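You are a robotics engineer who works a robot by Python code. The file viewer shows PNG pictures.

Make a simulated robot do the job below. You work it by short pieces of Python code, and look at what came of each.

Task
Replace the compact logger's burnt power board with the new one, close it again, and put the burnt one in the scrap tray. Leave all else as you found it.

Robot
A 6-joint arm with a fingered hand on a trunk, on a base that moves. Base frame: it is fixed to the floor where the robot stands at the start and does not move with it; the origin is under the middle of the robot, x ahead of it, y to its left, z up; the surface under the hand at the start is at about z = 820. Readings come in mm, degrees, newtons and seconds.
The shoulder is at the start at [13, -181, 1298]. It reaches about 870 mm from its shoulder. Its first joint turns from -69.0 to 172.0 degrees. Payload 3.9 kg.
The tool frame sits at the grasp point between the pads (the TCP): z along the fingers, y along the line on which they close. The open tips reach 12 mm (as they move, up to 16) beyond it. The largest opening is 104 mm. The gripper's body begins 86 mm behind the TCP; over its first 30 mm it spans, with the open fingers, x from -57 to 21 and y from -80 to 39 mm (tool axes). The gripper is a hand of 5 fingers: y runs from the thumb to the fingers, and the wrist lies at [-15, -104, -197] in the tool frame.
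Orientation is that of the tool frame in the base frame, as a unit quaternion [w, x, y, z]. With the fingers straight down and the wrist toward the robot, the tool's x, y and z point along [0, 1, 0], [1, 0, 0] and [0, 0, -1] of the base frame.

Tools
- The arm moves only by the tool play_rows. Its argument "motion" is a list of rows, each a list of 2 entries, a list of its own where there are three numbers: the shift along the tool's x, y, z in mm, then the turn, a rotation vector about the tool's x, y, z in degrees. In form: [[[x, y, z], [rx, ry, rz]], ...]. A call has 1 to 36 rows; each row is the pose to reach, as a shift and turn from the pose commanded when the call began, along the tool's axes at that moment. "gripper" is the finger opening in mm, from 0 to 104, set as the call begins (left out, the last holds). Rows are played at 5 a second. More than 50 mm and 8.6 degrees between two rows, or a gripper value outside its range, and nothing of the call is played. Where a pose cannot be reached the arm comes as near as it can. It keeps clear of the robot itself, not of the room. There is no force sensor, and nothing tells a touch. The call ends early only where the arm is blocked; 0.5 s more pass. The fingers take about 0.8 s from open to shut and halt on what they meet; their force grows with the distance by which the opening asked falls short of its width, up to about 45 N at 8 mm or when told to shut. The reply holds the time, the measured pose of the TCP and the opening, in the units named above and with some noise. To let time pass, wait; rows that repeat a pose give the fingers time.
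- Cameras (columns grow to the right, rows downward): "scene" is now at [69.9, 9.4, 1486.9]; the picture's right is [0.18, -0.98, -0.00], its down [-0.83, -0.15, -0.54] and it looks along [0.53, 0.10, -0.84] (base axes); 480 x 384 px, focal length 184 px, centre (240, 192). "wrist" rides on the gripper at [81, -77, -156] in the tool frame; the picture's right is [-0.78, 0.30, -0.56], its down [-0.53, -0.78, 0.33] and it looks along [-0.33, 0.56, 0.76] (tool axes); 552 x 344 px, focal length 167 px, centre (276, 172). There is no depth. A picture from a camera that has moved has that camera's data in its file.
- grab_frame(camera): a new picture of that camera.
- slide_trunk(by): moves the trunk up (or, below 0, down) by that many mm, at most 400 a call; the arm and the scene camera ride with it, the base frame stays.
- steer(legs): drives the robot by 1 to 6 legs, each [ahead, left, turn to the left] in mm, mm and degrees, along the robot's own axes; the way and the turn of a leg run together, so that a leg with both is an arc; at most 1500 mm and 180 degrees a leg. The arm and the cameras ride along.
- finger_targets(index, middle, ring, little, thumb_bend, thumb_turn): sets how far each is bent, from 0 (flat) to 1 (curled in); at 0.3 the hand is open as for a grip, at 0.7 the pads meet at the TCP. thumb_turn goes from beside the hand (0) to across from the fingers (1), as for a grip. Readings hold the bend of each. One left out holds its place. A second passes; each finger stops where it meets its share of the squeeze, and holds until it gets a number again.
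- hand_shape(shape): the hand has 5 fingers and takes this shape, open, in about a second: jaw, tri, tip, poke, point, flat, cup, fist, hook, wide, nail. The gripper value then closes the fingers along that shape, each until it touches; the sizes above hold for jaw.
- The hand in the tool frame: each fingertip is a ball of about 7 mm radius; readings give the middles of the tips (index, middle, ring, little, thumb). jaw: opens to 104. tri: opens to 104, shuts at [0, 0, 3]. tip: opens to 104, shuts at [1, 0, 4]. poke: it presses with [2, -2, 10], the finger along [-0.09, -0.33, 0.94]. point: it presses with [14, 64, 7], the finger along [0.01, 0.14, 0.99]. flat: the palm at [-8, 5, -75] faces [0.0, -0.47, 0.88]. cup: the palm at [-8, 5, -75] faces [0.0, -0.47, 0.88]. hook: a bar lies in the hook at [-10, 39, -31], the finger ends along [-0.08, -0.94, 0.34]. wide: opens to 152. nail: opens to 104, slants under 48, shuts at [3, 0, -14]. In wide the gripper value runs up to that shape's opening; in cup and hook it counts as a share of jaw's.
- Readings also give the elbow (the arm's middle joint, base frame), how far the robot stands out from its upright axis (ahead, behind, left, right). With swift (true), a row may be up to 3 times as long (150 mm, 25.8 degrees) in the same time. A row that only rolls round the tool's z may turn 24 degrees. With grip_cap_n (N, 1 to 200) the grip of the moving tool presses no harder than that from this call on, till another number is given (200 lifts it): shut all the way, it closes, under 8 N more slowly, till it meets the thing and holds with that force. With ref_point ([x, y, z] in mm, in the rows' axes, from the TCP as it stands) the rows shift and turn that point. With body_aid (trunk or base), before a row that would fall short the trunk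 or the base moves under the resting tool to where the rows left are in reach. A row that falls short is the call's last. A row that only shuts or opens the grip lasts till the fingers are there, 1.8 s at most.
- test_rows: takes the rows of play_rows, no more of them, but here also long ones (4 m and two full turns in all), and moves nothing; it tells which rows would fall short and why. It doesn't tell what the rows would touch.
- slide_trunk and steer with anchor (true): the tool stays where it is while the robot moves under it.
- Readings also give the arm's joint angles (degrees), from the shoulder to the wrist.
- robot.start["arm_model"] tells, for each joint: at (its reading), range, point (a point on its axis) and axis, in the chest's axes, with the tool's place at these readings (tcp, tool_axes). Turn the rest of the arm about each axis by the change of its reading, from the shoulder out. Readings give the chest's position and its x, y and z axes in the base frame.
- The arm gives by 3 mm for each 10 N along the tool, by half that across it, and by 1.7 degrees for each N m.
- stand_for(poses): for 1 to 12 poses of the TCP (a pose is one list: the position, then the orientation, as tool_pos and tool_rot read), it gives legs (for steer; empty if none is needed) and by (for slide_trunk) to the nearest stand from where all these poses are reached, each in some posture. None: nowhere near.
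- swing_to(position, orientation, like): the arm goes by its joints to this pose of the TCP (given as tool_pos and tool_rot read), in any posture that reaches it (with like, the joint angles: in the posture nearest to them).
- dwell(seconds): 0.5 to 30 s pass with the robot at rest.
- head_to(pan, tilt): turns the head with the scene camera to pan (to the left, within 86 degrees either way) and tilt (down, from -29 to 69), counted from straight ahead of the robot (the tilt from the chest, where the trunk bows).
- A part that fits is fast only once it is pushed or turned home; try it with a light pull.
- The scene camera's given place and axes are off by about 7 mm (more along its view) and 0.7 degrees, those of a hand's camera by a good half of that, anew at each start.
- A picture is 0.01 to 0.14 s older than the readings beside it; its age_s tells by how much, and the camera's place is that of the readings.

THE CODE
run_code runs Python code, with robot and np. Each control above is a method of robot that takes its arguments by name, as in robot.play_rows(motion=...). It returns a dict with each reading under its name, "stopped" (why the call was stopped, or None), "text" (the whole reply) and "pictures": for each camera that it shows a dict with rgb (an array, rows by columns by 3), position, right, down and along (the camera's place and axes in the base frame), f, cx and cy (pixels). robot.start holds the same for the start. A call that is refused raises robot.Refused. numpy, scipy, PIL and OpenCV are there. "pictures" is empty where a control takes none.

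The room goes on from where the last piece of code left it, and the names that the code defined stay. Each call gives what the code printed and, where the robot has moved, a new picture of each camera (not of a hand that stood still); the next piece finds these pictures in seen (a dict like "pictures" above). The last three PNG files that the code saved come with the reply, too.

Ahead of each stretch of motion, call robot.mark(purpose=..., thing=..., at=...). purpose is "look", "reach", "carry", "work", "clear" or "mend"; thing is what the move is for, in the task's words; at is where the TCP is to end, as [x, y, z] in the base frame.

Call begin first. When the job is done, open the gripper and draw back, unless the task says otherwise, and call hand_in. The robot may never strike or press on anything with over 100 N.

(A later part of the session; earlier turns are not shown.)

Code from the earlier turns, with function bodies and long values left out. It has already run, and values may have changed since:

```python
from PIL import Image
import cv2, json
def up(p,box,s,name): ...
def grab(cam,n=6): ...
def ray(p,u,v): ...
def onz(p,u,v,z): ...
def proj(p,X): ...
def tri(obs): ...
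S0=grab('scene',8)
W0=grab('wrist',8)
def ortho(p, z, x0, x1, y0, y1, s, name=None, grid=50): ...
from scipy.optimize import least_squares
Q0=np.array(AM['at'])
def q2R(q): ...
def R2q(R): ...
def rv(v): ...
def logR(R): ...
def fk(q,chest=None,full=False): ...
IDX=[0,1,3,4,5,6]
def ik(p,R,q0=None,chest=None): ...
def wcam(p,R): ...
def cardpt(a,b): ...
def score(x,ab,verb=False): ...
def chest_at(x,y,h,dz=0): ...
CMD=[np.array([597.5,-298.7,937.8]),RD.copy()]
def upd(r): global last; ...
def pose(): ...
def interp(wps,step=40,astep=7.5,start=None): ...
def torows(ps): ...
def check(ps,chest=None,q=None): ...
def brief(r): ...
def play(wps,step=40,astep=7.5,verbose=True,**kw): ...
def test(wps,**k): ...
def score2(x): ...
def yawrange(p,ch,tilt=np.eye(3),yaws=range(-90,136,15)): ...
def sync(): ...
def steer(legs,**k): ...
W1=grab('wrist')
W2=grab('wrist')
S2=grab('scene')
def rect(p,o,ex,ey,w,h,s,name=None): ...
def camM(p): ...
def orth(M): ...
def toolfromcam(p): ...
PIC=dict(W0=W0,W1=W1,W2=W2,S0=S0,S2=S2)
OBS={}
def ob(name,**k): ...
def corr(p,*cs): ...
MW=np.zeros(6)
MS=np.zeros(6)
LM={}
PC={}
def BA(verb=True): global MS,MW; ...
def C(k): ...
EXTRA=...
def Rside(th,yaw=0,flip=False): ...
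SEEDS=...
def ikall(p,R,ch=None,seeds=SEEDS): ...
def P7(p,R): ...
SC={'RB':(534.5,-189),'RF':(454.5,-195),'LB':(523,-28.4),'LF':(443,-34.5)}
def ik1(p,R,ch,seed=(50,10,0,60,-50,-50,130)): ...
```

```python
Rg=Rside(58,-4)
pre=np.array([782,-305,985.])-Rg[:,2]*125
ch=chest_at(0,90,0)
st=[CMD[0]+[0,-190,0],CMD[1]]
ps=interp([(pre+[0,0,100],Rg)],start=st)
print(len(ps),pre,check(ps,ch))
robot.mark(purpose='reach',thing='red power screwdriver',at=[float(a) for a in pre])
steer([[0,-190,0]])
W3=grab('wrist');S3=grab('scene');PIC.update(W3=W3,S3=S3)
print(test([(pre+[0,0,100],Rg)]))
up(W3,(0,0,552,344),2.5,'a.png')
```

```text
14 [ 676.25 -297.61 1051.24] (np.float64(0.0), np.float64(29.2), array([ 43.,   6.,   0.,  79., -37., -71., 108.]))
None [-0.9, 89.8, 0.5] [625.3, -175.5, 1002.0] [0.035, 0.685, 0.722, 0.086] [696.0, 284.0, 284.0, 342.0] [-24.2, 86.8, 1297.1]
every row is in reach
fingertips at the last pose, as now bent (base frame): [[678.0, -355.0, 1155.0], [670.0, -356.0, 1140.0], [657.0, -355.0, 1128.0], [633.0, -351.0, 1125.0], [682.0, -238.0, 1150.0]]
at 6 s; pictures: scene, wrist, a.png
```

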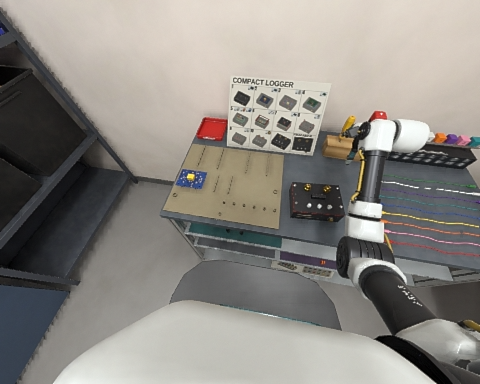

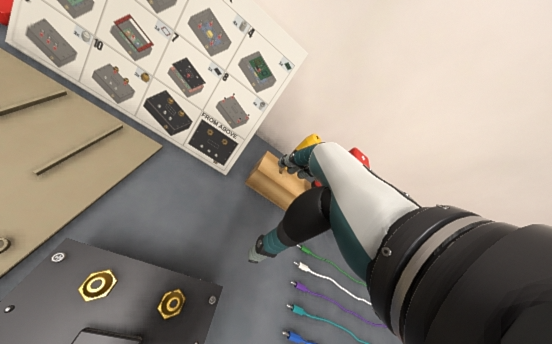

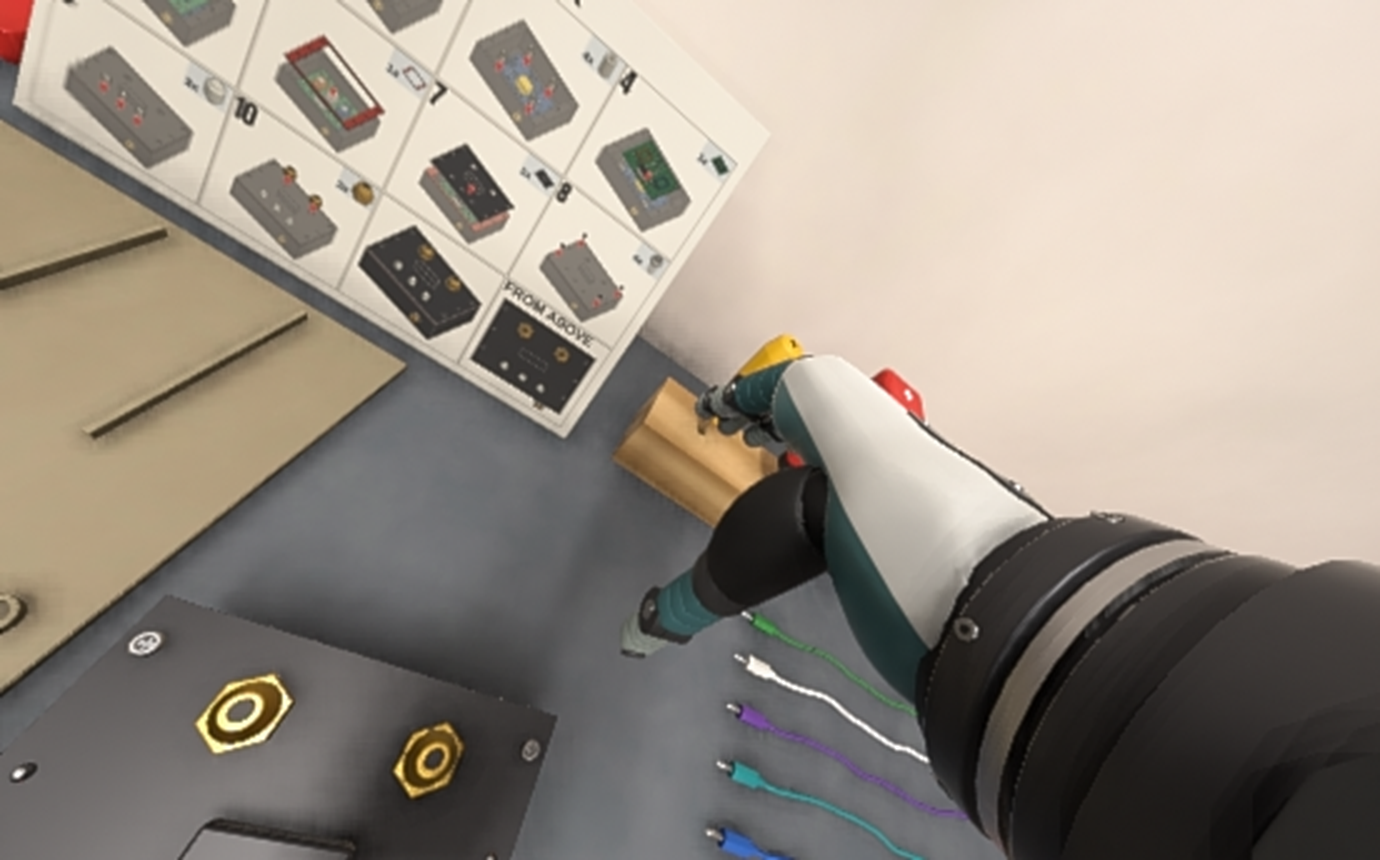

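```python
def slide(by,**k):
    r=upd(robot.slide_trunk(by=by,**k));sync();print(r['stopped'],r['tool_pos'],r['tool_rot'],r['chest position'],r['chest axes'],r['elbow'],r['joint angles'],r['trunk travel left (down, up)']);return r
def snap(n,scene=False):
    PIC['W'+n]=grab('wrist')
    if scene: PIC['S'+n]=grab('scene')
    return PIC['W'+n]
play([(pre+[0,0,70],Rg)],gripper=72)
snap('4',True)
slide(-90)
snap('5',True)
up(PIC['W4'],(150,80,400,290),5,'a.png');up(PIC['W5'],(150,60,400,290),5,'b.png')
```

```text
t 9.7 stop None pos [ 676.5 -297.5 1122.3] err [0.2 0.1 1.1] rerr [-0.2 -0.3  0.1] w 70.5 q [39.7, 6.5, 0.0, 78.7, -37.8, -67.7, 111.3]
None [676.4, -296.7, 1032.3] [0.017, 0.873, -0.029, 0.486] [-11.0, 88.2, 1206.3] [[0.9982, 0.0065, -0.0599], [-0.0064, 1.0, 0.0023], [0.06, -0.0019, 0.9982]] [252.5, -129.2, 962.9] [41.0, 6.7, 0.0, 82.7, -36.9, -69.9, 109.9] [-310.0, 147.0]
at 11 s; pictures: scene, wrist, a.png, b.png
```

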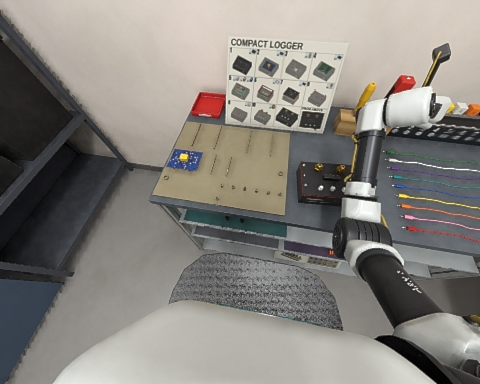

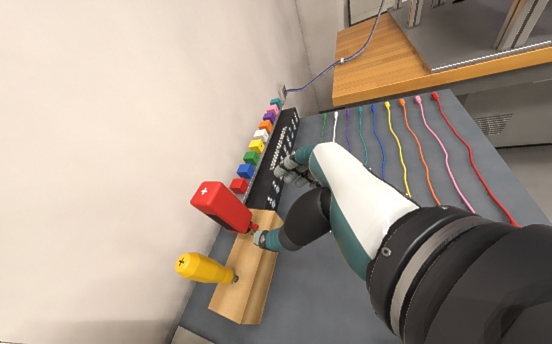

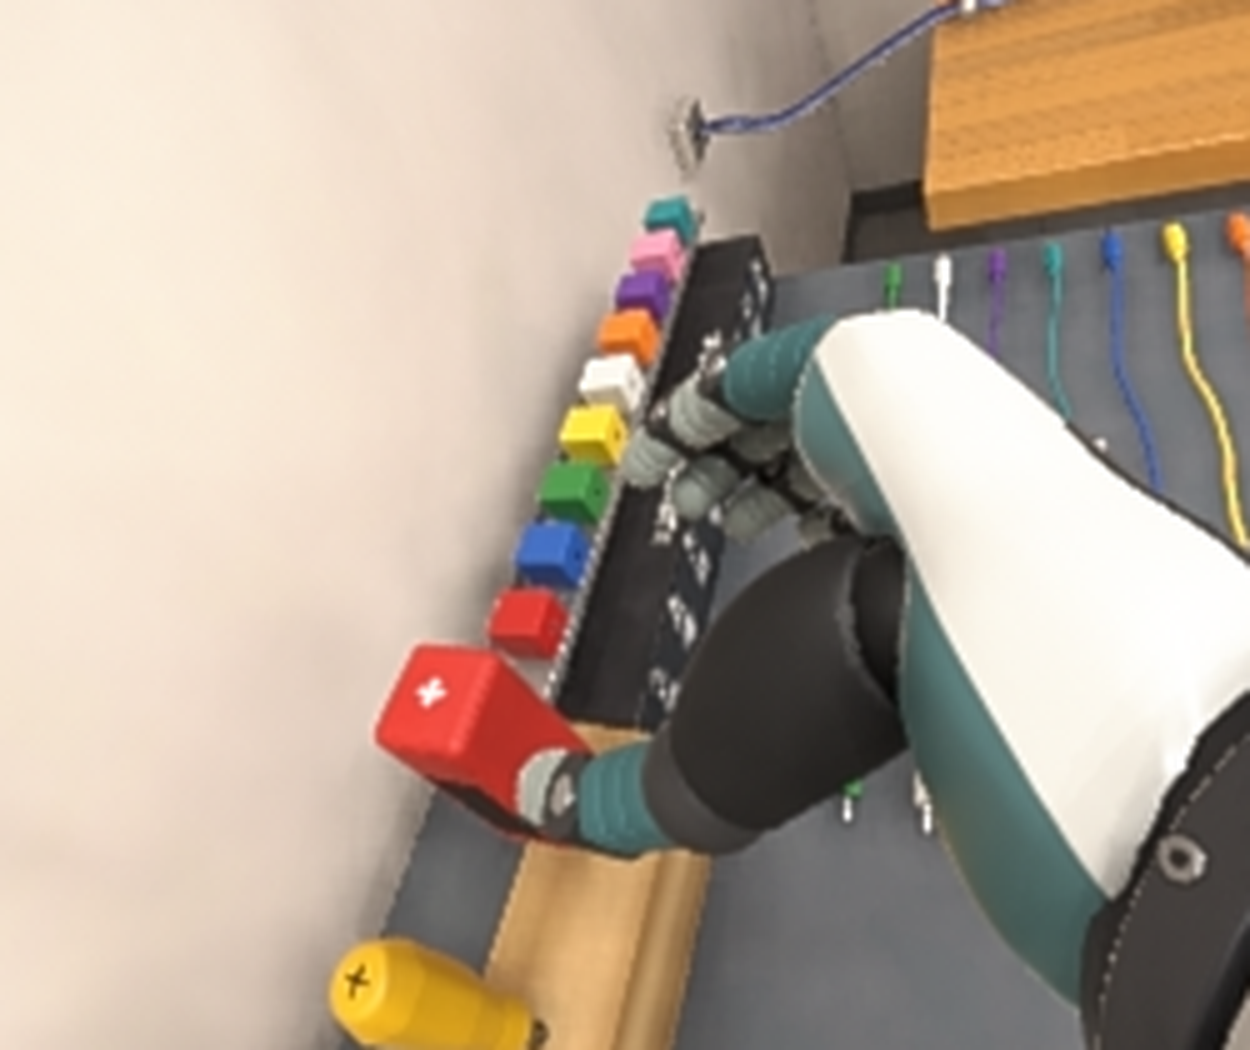

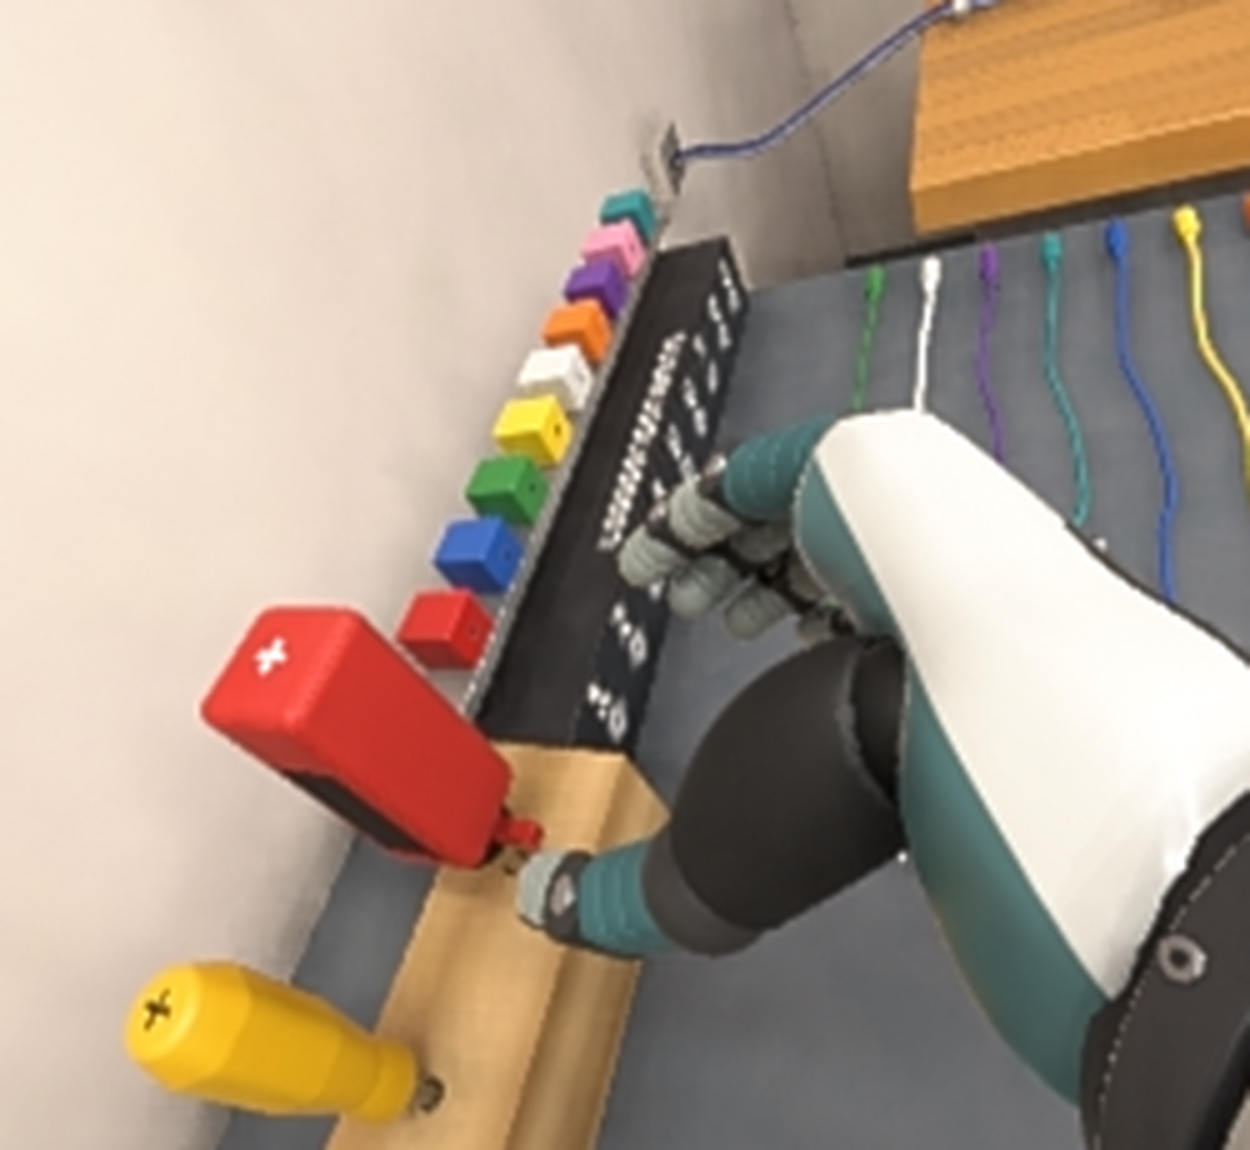

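```python
def zoom(p,c,r=20,s=None,name=None,marks=(),grid=5,gam=1):
    if isinstance(p,str): p=PIC[p]
    rx,ry=(r,r) if np.isscalar(r) else r
    s=s or int(max(2,min(1400/(2*rx),1000/(2*ry))))
    x0,y0=int(round(c[0]-rx)),int(round(c[1]-ry))
    src=p['rgb'] if gam==1 else (255*(p['rgb']/255.)**gam).astype(np.uint8)
    im=np.array(Image.fromarray(src).crop((x0,y0,x0+2*rx,y0+2*ry)).resize((2*rx*s,2*ry*s),Image.BICUBIC))
    if grid:
        for x in range(-(-x0//grid)*grid,x0+2*rx,grid):
            cv2.line(im,((x-x0)*s,0),((x-x0)*s,8),(0,255,255),1)
            if x%(2*grid)==0: cv2.putText(im,str(x),((x-x0)*s-12,20),0,.4,(0,255,255),1)
        for y in range(-(-y0//grid)*grid,y0+2*ry,grid):
            cv2.line(im,(0,(y-y0)*s),(8,(y-y0)*s),(0,255,255),1)
            if y%(2*grid)==0: cv2.putText(im,str(y),(10,(y-y0)*s+4),0,.4,(0,255,255),1)
    for m in marks:
        m=np.asarray(m,float)
        if m.ndim==1: cv2.drawMarker(im,(int((m[0]-x0)*s),int((m[1]-y0)*s)),(0,255,0),cv2.MARKER_CROSS,9,1)
        else: cv2.polylines(im,[np.round((m-[x0,y0])*s).astype(np.int32)],False,(0,255,0),1,cv2.LINE_AA)
    if name: Image.fromarray(im).save(name); print(name,'origin',x0,y0,'scale',s)
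    return im
zoom('W5',(228,208),(45,35),name='a.png');zoom('W0',(322,90),(60,50),name='b.png');zoom('W3',(125,285),(125,59),name='c.png');
```

```text
a.png origin 183 173 scale 14
b.png origin 262 40 scale 10
c.png origin 0 226 scale 5
at 11 s; pictures: a.png, b.png, c.png
```

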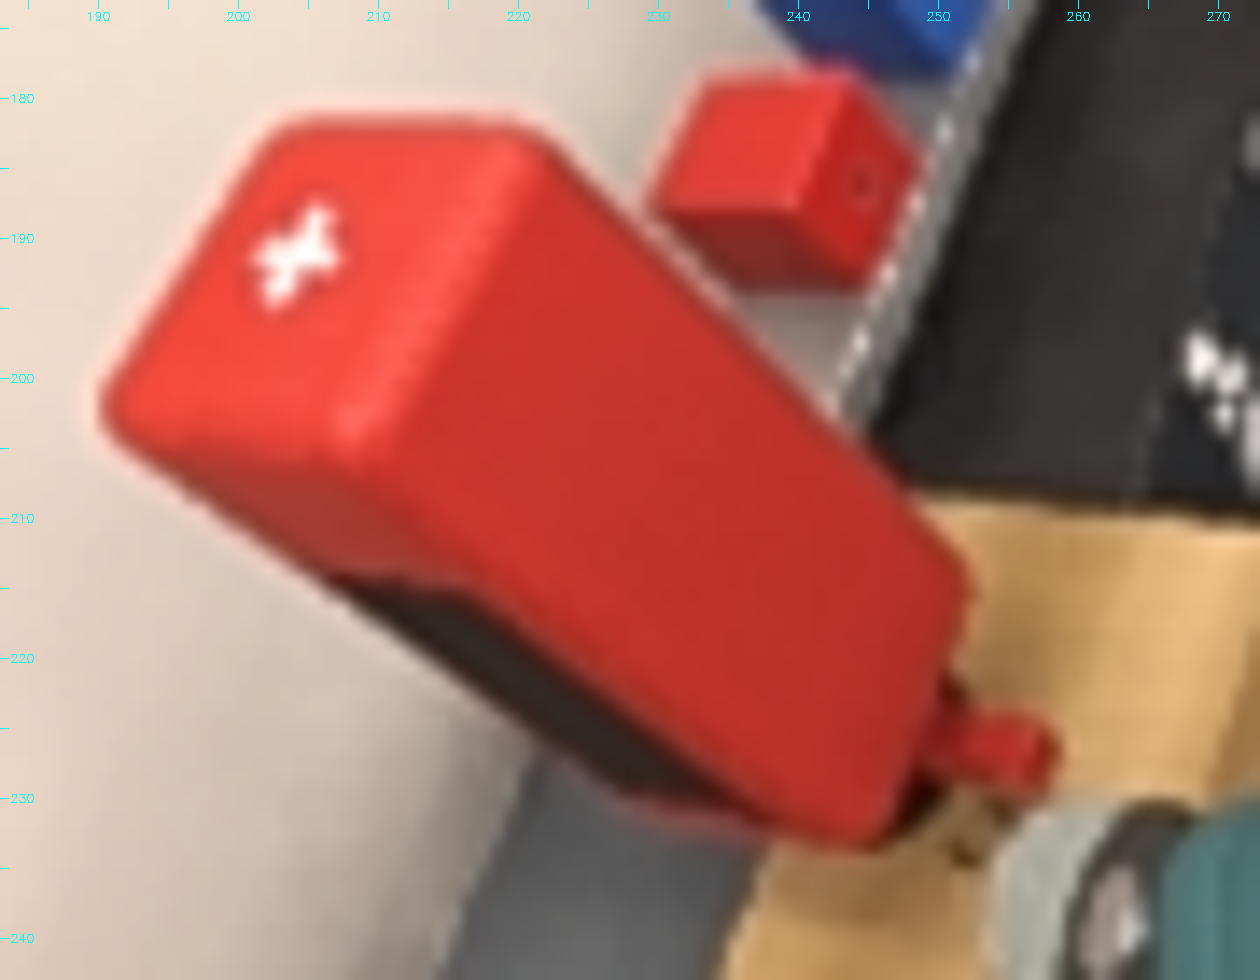

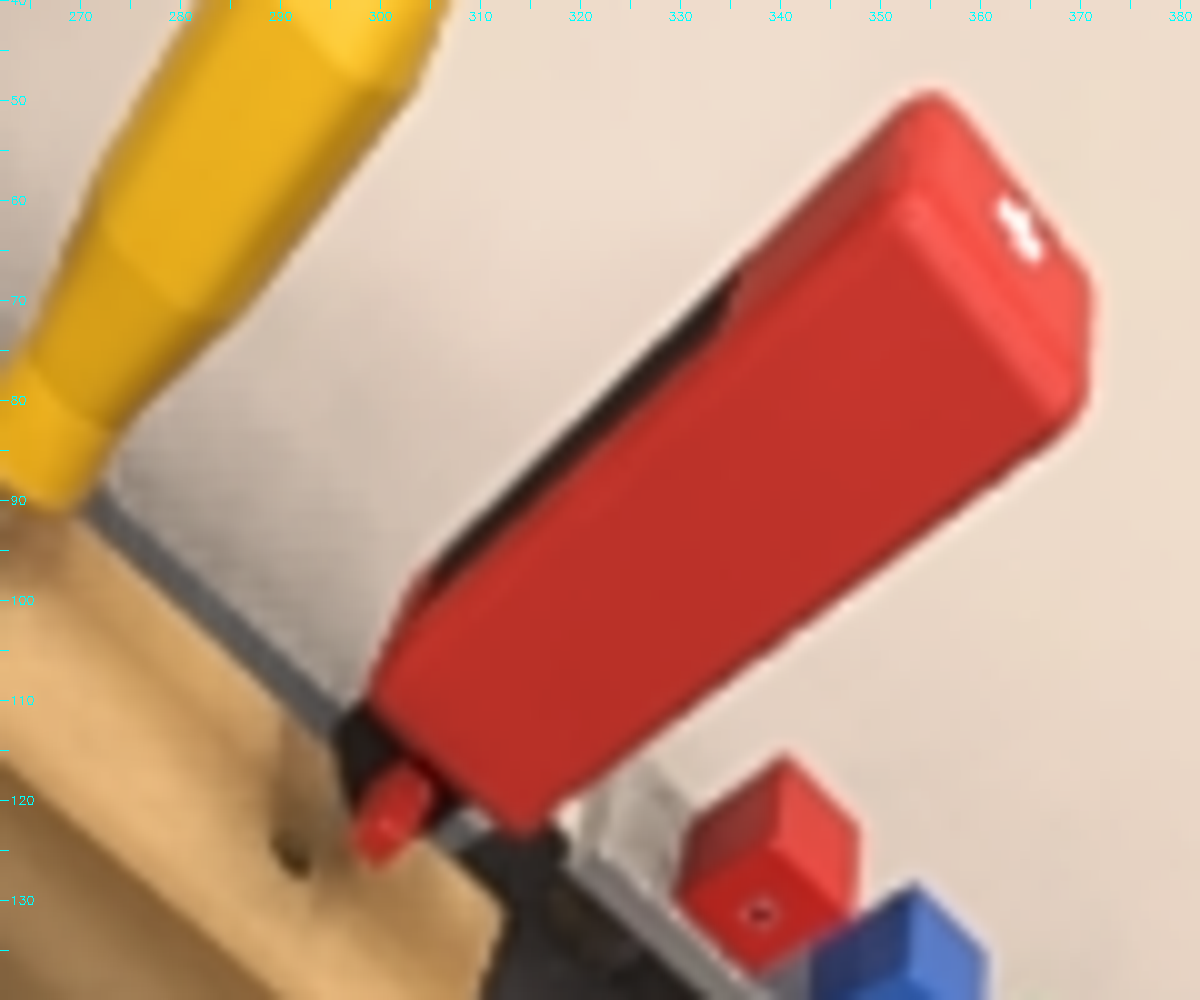

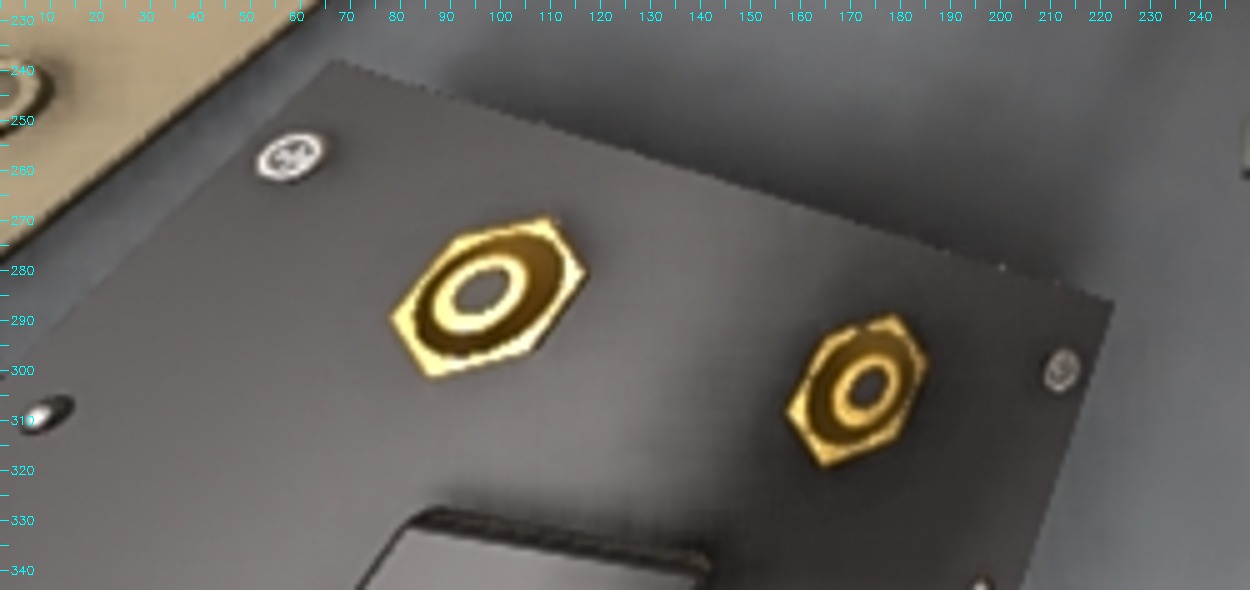

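```python
ob('rTop',W5=(204.1,191.1),W4=(150+431/5,80+692/5),W3=(908/2.5,396/2.5),W0=(363.9,62.8))
ob('yTop',W5=(150+157/5,60+1009/5),W4=(150+356/5,80+980/5),W3=(793/2.5,343/2.5))
ob('yHole',W5=(150+430/5,60+1093/5))
ob('bTFR',W5=(150+627/5,60+754/5))
ob('sLB',W3=(58.2,257.3));ob('sRB',W3=(212.4,299.8));ob('cLB',W3=(67,237.6));ob('cRB',W3=(223,286.4));ob('gR',W3=(173.5,304))
ob('cardBR',W3=(566/2.5,437/2.5));ob('cardTR',W3=(771/2.5,132/2.5));ob('matRB',W3=(406/2.5,364/2.5))
ob('bTBL',W3=(668/2.5,378/2.5));ob('bBFL',W3=(613/2.5,458/2.5))
ob('redjack',W0=(338,131.3),W5=(244.6,186.2))
ob('tab',W0=(299.8,124),W5=(256,227))
OBS['rHole'].pop('S0')
BA()
```

```text
MW [ 1.12  0.82 -4.45 -0.22 -0.07  0.08] MS [-4.2  -2.77 11.07 -0.03 -0.12  0.51] cost 45.02349934199766
sRB [ 532.02 -188.13  881.83] {}
pinR [ 492.2  -191.24  877.82] {}
sRF [ 452.59 -194.01  881.83] {}
cRB [ 549.51 -196.15  877.65] {}
gR [ 516.46 -144.87  901.89] {}
sLB [520.05 -26.59 881.75] {}
cLB [536.77 -16.71 877.65] {}
ringL1 [511.75  41.5  827.22] {}
cardBR [ 751.18 -120.24  821.23] {'W0': [0.1, -0.6]}
cardTR [ 906.   -118.92 1079.6 ] {'S2': [0.6, 0.2], 'W3': [-0.1, 0.7]}
matRB [731.59  17.58 819.84] {'W1': [0.2, -0.7]}
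yTop [ 799.62 -219.13 1010.95] {}
rTop [ 789.86 -307.04 1041.  ] {'W3': [0.1, -0.7]}
yHole [ 796.43 -221.43  885.56] {}
rHole [ 803.05 -309.19  876.53] {}
bTBL [ 831.96 -170.29  885.71] {'W1': [-0.3, 0.6]}
bTFL [ 762.25 -167.84  885.73] {'S0': [0.7, -0.0]}
bBFL [ 760.88 -167.89  819.84] {}
bTFR [ 753.36 -356.78  885.87] {}
bBFR [ 752.   -355.73  819.74] {'S2': [0.6, -0.7]}
redjack [ 827.07 -396.87  924.83] {}
tab [ 766.31 -306.5   919.06] {}
at 11 s; pictures: none, as the robot has not moved
```

```python
def box(c,sx,sy,z0,z1,yaw):
    R=rv([0,0,yaw]);P=lambda a,b,z:np.r_[c[0],c[1],0]+R@[a*sx/2,b*sy/2,z]
    cs=[(1,1),(1,-1),(-1,-1),(-1,1),(1,1)]
    return [np.array([P(a,b,z) for a,b in cs]) for z in(z0,z1)]+[np.array([P(a,b,z0),P(a,b,z1)]) for a,b in cs[:4]]
for uv in [(189.5,203),(203,181),(222.5,181.5),(209,206)]: print(onz(C('W5'),*uv,1039))
def onplane(p,u,v,o,n):
    d=ray(p,u,v);return p['position']+d*((np.asarray(o)-p['position'])@n)/(d@n)
for k,uv in [('W5',(206,214)),('W5',(217,215.5)),('W5',(227,230)),('W5',(237,231)),('W5',(245.5,234)),('W0',(298.5,110))]: print(k,onplane(C(k),*uv,[790,-287,0],np.array([0.05,1,0])))
B=box((790.5,-307),32,42,930,1041,-3)
zoom('W5',(228,208),(45,35),name='a.png',marks=[proj(C('W5'),b) for b in B]);zoom('W0',(325,90),(60,50),name='b.png',marks=[proj(C('W0'),b) for b in B]);zoom('S5',(385,105),(40,35),name='c.png',marks=[proj(C('S5'),b) for b in B]);
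```

```text
[ 808.98 -288.46 1039.  ]
[ 808.57 -327.63 1039.  ]
[ 766.7  -325.07 1039.  ]
[ 768.08 -285.14 1039.  ]
W5 [ 805.73 -287.79 1005.89]
W5 [ 781.63 -286.58 1006.25]
W5 [ 812.99 -288.15  938.78]
W5 [ 785.16 -286.76  944.58]
W5 [ 771.85 -286.09  935.96]
W0 [ 764.97 -285.75  939.34]
a.png origin 183 173 scale 14
b.png origin 265 40 scale 10
c.png origin 345 70 scale 14
at 11 s; pictures: a.png, b.png, c.png
```

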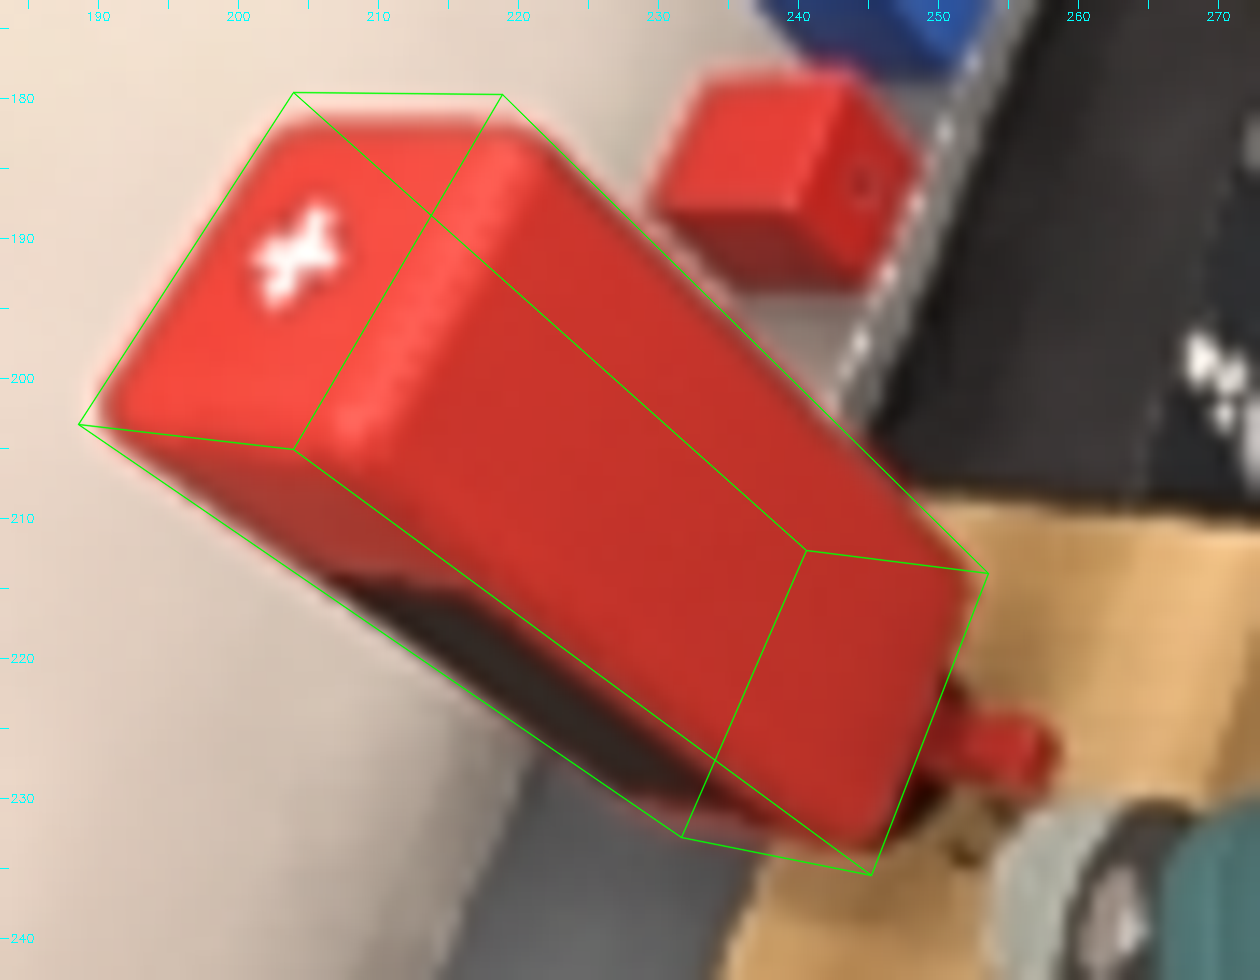

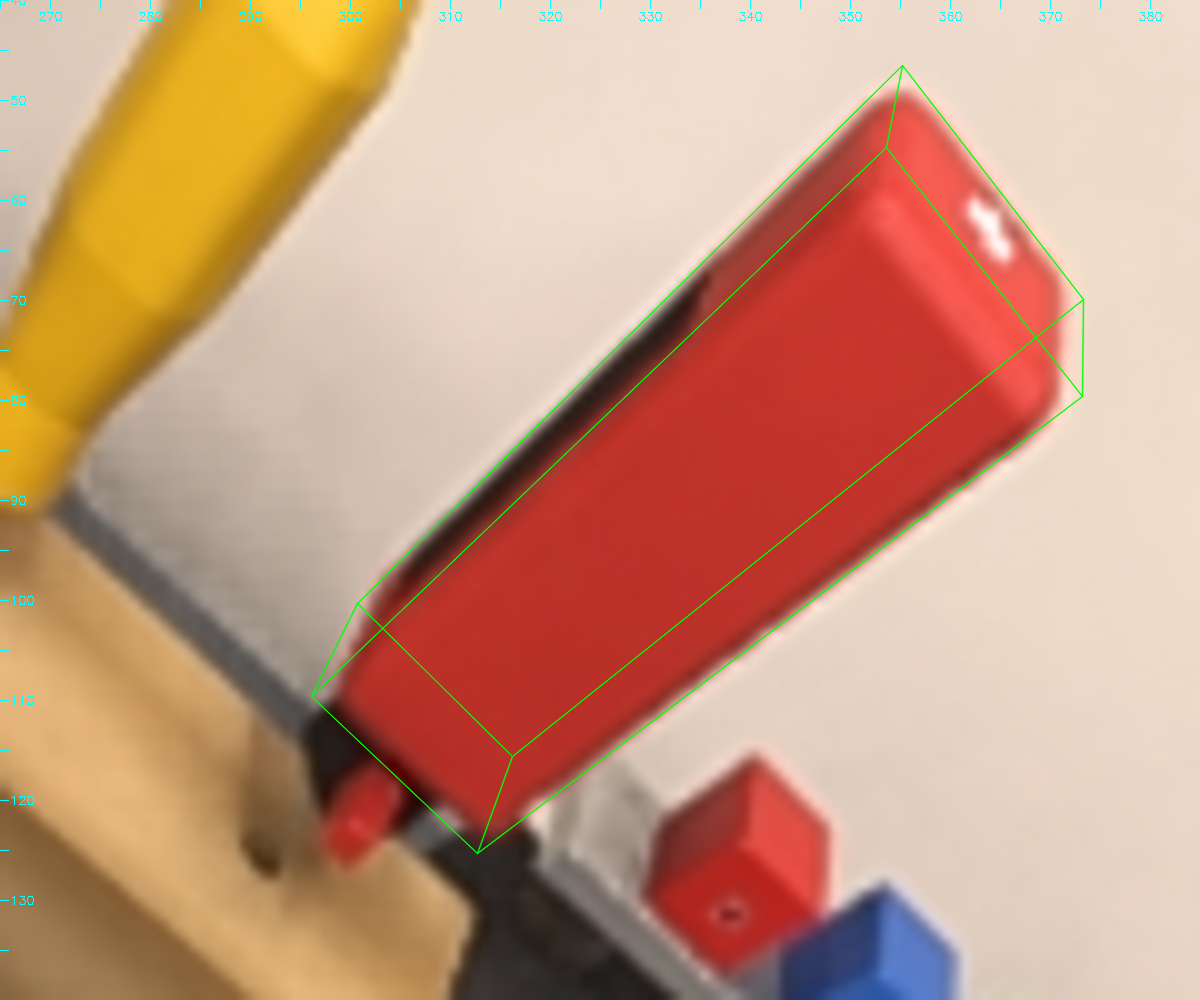

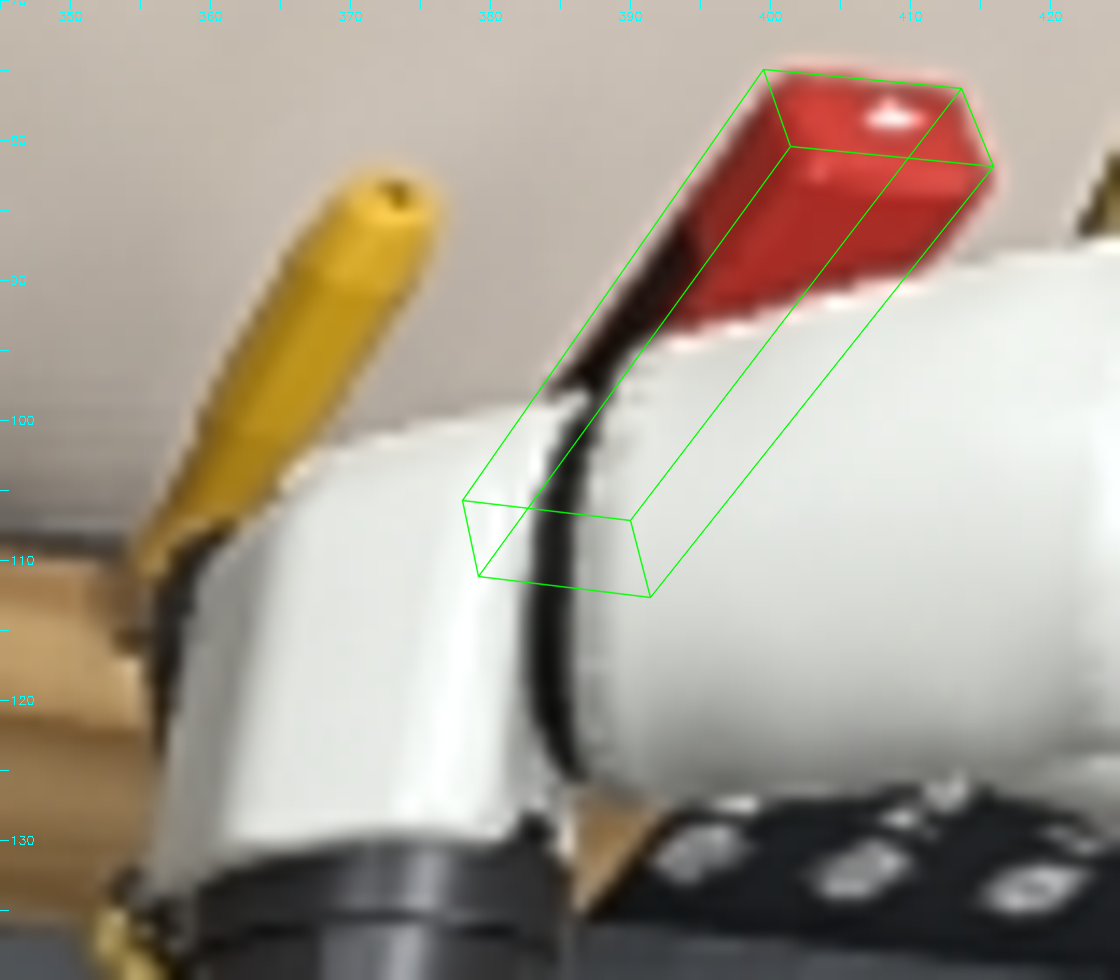

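```python
def meas(p=None):
    a,Ra=pose()
    if p is None: p=robot.grab_frame(camera='wrist')['pictures']['wrist']
    b,Rb=toolfromcam(p); return (a+b+Rb@TB)/2,Ra@rv(logR(Ra.T@Rb)/2)
TB=np.zeros(3)
def sync():
    CMD[0],CMD[1]=meas()
print(pose()[0],toolfromcam(PIC['W5'])[0]);sync()
Rg=Rside(58,-3);pg=np.array([789,-307,978.])
print(test([(pg,Rg)]))
play([(pg-Rg[:,2]*50,Rg,35),(pg,Rg,25)])
snap('6');print(toolfromcam(PIC['W6'])[0])
zoom('W6',(270,210),(90,70),name='a.png');
```

```text
[ 676.4 -296.7 1032.3] [ 676.81 -297.95 1033.52]
every row is in reach
fingertips at the last pose, as now bent (base frame): [[793.0, -350.0, 979.0], [784.0, -350.0, 965.0], [772.0, -350.0, 954.0], [753.0, -350.0, 948.0], [793.0, -264.0, 974.0]]
t 13.0 stop None pos [ 788.9 -305.4  976.9] err [-0.1  1.6 -1.1] rerr [-0.1  0.  -0.2] w 70.5 q [59.9, 6.3, 0.0, 33.9, -50.2, -46.4, 132.0]
[ 787.65 -305.17  976.04]
a.png origin 180 140 scale 7
at 13 s; pictures: scene, wrist, a.png
```

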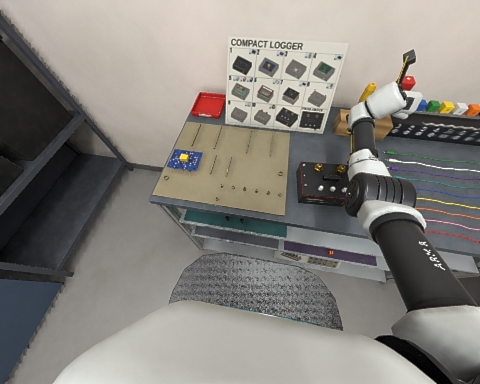

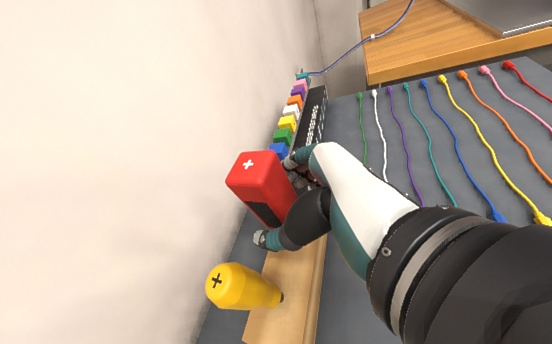

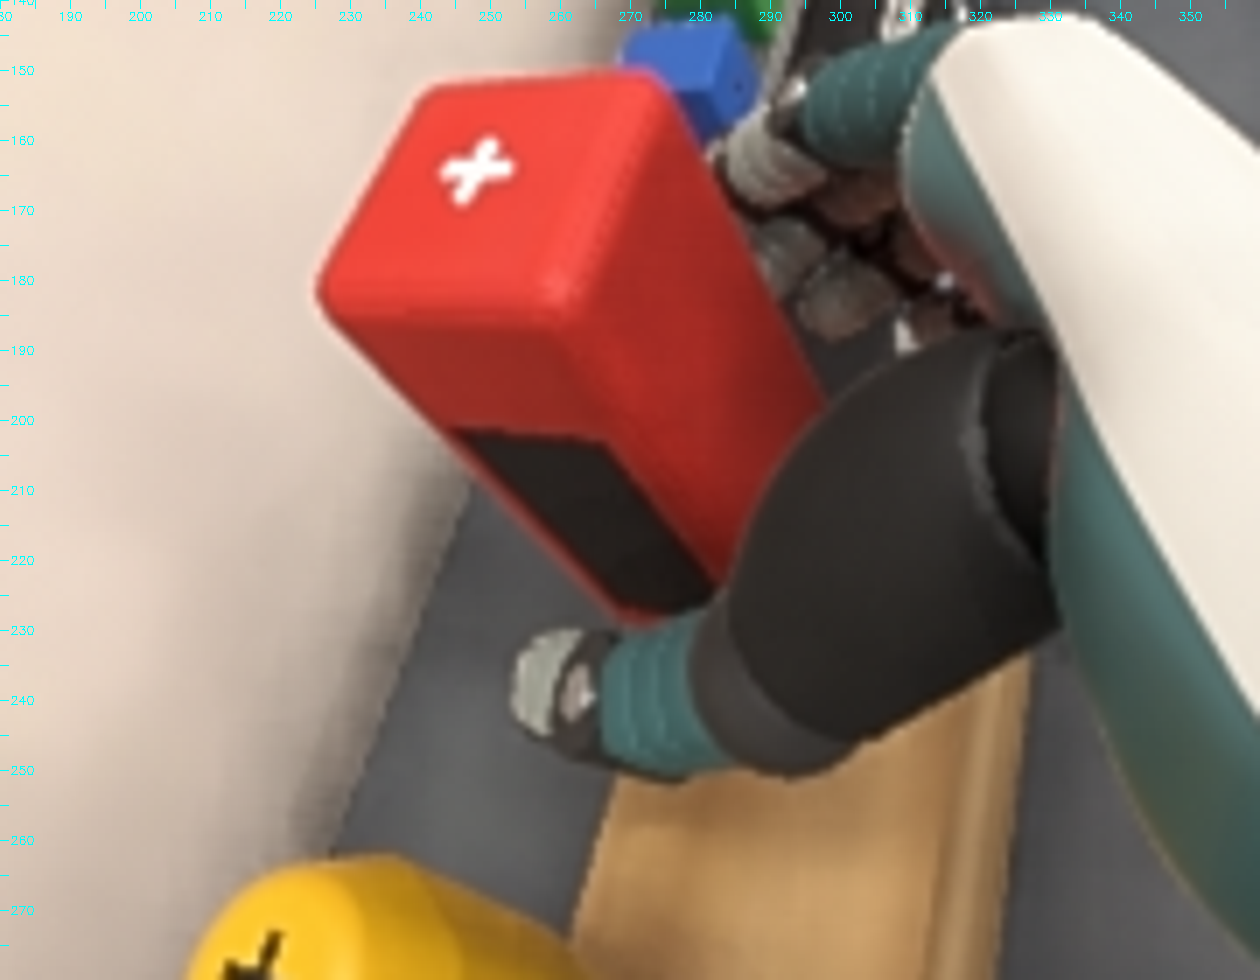

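```python
ob('rTop',W6=(248,164.4));ob('yTop',W6=(216.3,281));BA(False);print(MW,LM['rTop'],PC['W6'])
def wc(p,R): return corr(wcam(p,R),MW)
mk=[]
for th in (58,64,70):
    for tz in (830,845,860):
        u=proj(wc(np.array([789,-307,982.]),Rside(th,-3)),[790.5,-307,tz]);mk.append(u);print(th,tz,u)
zoom('W6',(300,235),(60,45),name='a.png',marks=mk);
for th in (64,68): print(check(interp([((789,-307,982),Rside(th,-3)),((789,-307,1060),Rside(th,-3))])))
```

```text
[ 0.48  0.72 -4.68 -0.25 -0.04  0.02] [ 789.2  -306.18 1041.06] [-1.03 -0.86  0.13  0.03 -0.03  0.03]
58 830 [305.46 244.12]
58 845 [303.35 241.26]
58 860 [301.08 238.19]
64 830 [314.19 245.87]
64 845 [311.43 242.82]
64 860 [308.48 239.56]
70 830 [323.15 247.39]
70 845 [319.68 244.15]
70 860 [315.99 240.69]
a.png origin 240 190 scale 11
(np.float64(0.0), np.float64(29.8), array([ 61.,   7.,   0.,  44., -46., -49., 127.]))
(np.float64(0.0), np.float64(24.1), array([ 59.,   7.,   0.,  45., -49., -46., 132.]))
at 13 s; pictures: a.png
```

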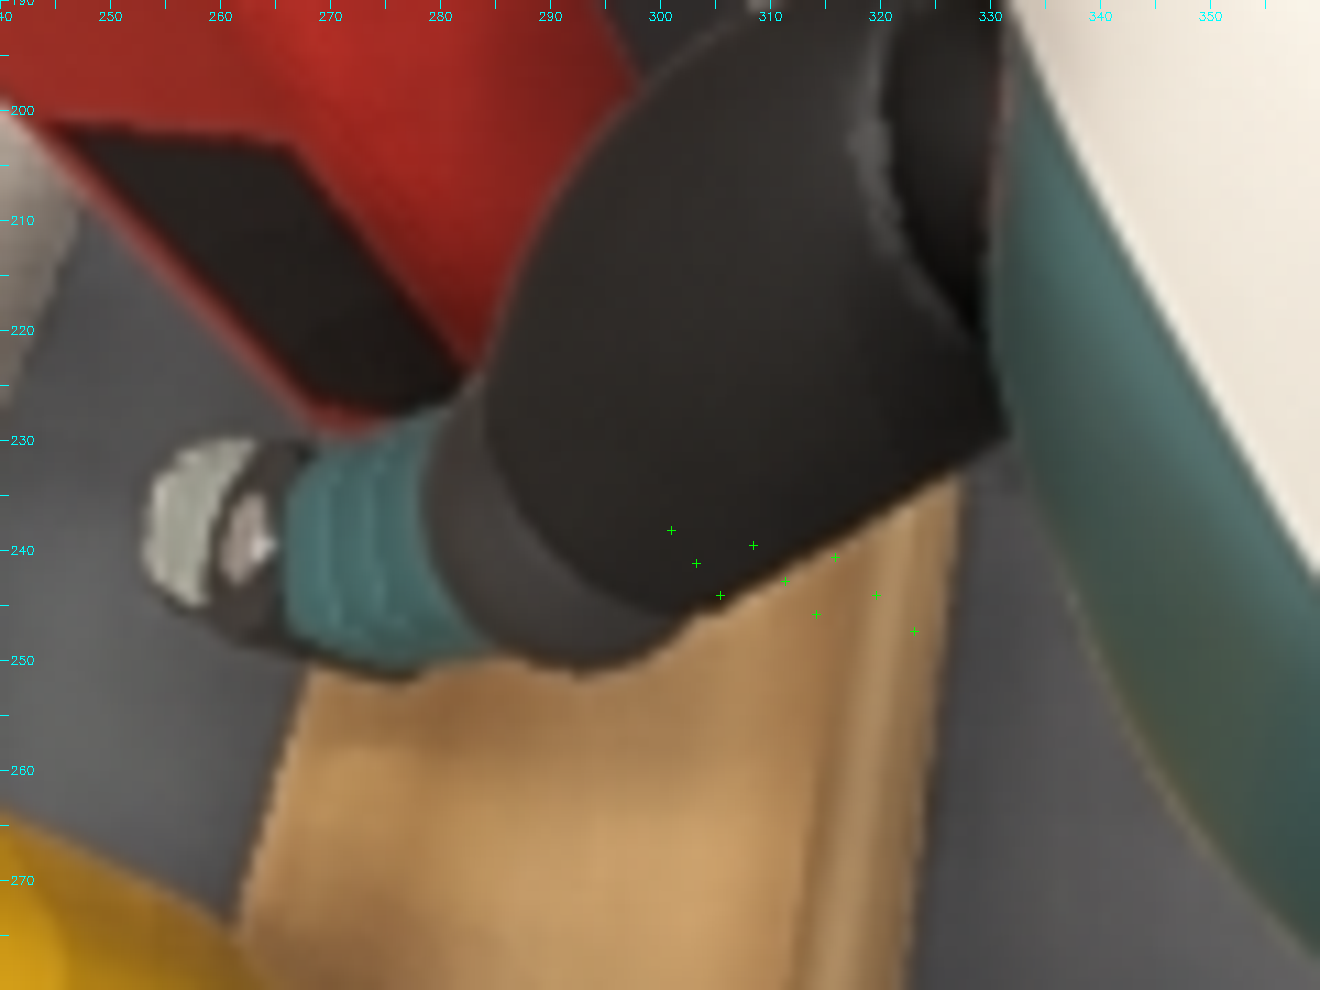

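```python
Rg=Rside(68,-3);pg=np.array([788.5,-307.8,989.5])
play([(pg,Rg)],verbose=False)
snap('7')
r=play([(pg,Rg)],gripper=0)
print(r['fingertips'],r['bend'])
snap('8',True);print(toolfromcam(PIC['W7'])[0],toolfromcam(PIC['W8'])[0])
zoom('W8',(280,210),(90,70),name='a.png');
```

```text
t 16.1 stop None pos [ 788.8 -307.3  988.9] err [ 0.3  0.5 -0.6] rerr [-0.5  0.3  0.2] w 28.2 q [55.5, 7.3, 0.0, 37.5, -58.3, -39.9, 144.2]
[[0.0, 25.2, 2.9], [-12.3, 24.2, 4.2], [-28.3, 22.7, -0.1], [-42.6, 20.3, -12.5], [-1.1, -25.9, 2.7]] [0.57, 0.57, 0.58, 0.61, 0.58, 1.0]
[ 788.82 -307.14  988.08] [ 788.59 -307.43  988.98]
a.png origin 190 140 scale 7
at 16 s; pictures: scene, wrist, a.png
```

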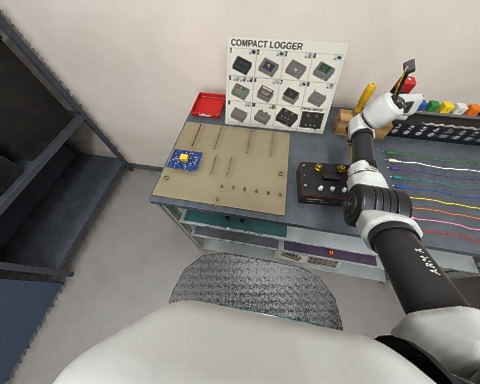

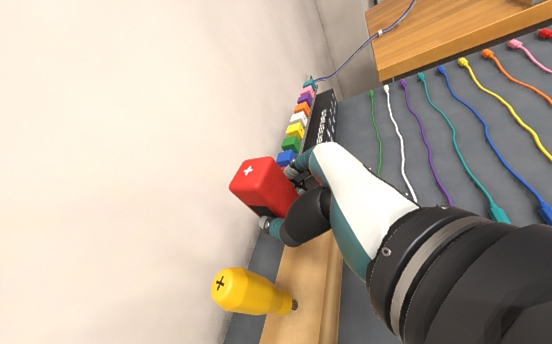

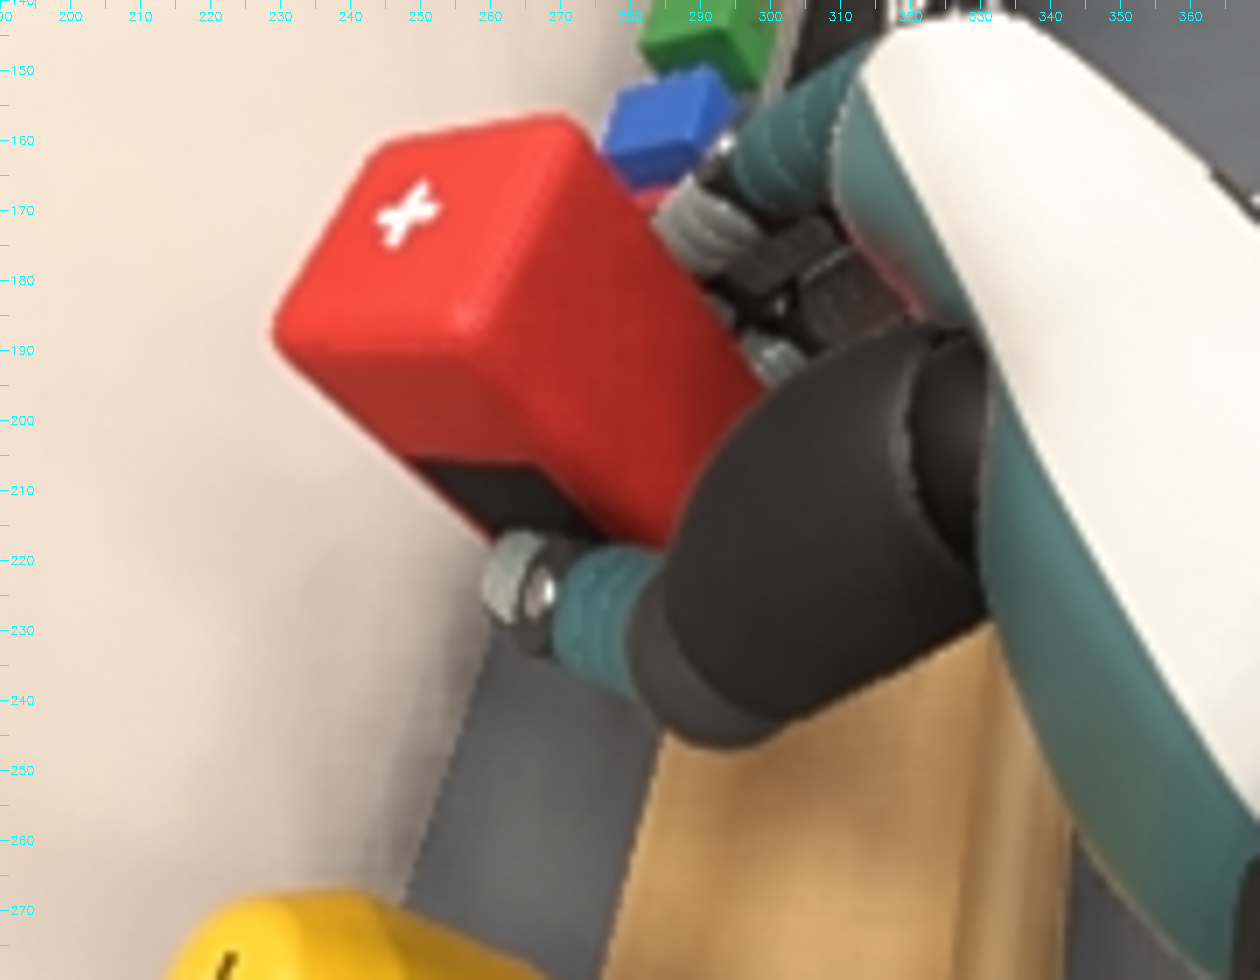

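```python
RACK=(pg.copy(),Rg.copy()); RACKM=meas()
robot.mark(purpose='carry',thing='red power screwdriver',at=[788,-308,1075])
r=play([(pg+[0,0,20],Rg,10),(pg+[0,0,85],Rg,22)])
print(r['fingertips'])
snap('9',True)
zoom('W9',(290,215),(70,65),name='a.png');zoom('S9',(385,100),(45,45),name='b.png');
```

```text
t 18.1 stop None pos [ 789.7 -306.  1072.7] err [ 1.2  1.8 -1.8] rerr [0.3 0.4 0.1] w 26.3 q [59.4, 6.8, 0.0, 47.9, -46.8, -48.8, 128.0]
[[3.7, 23.8, 3.3], [-12.3, 24.2, 4.2], [-28.3, 22.7, -0.1], [-42.7, 17.9, -12.6], [-0.4, -25.7, 2.9]]
a.png origin 220 150 scale 7
b.png origin 340 55 scale 11
at 18 s; pictures: scene, wrist, a.png, b.png
```

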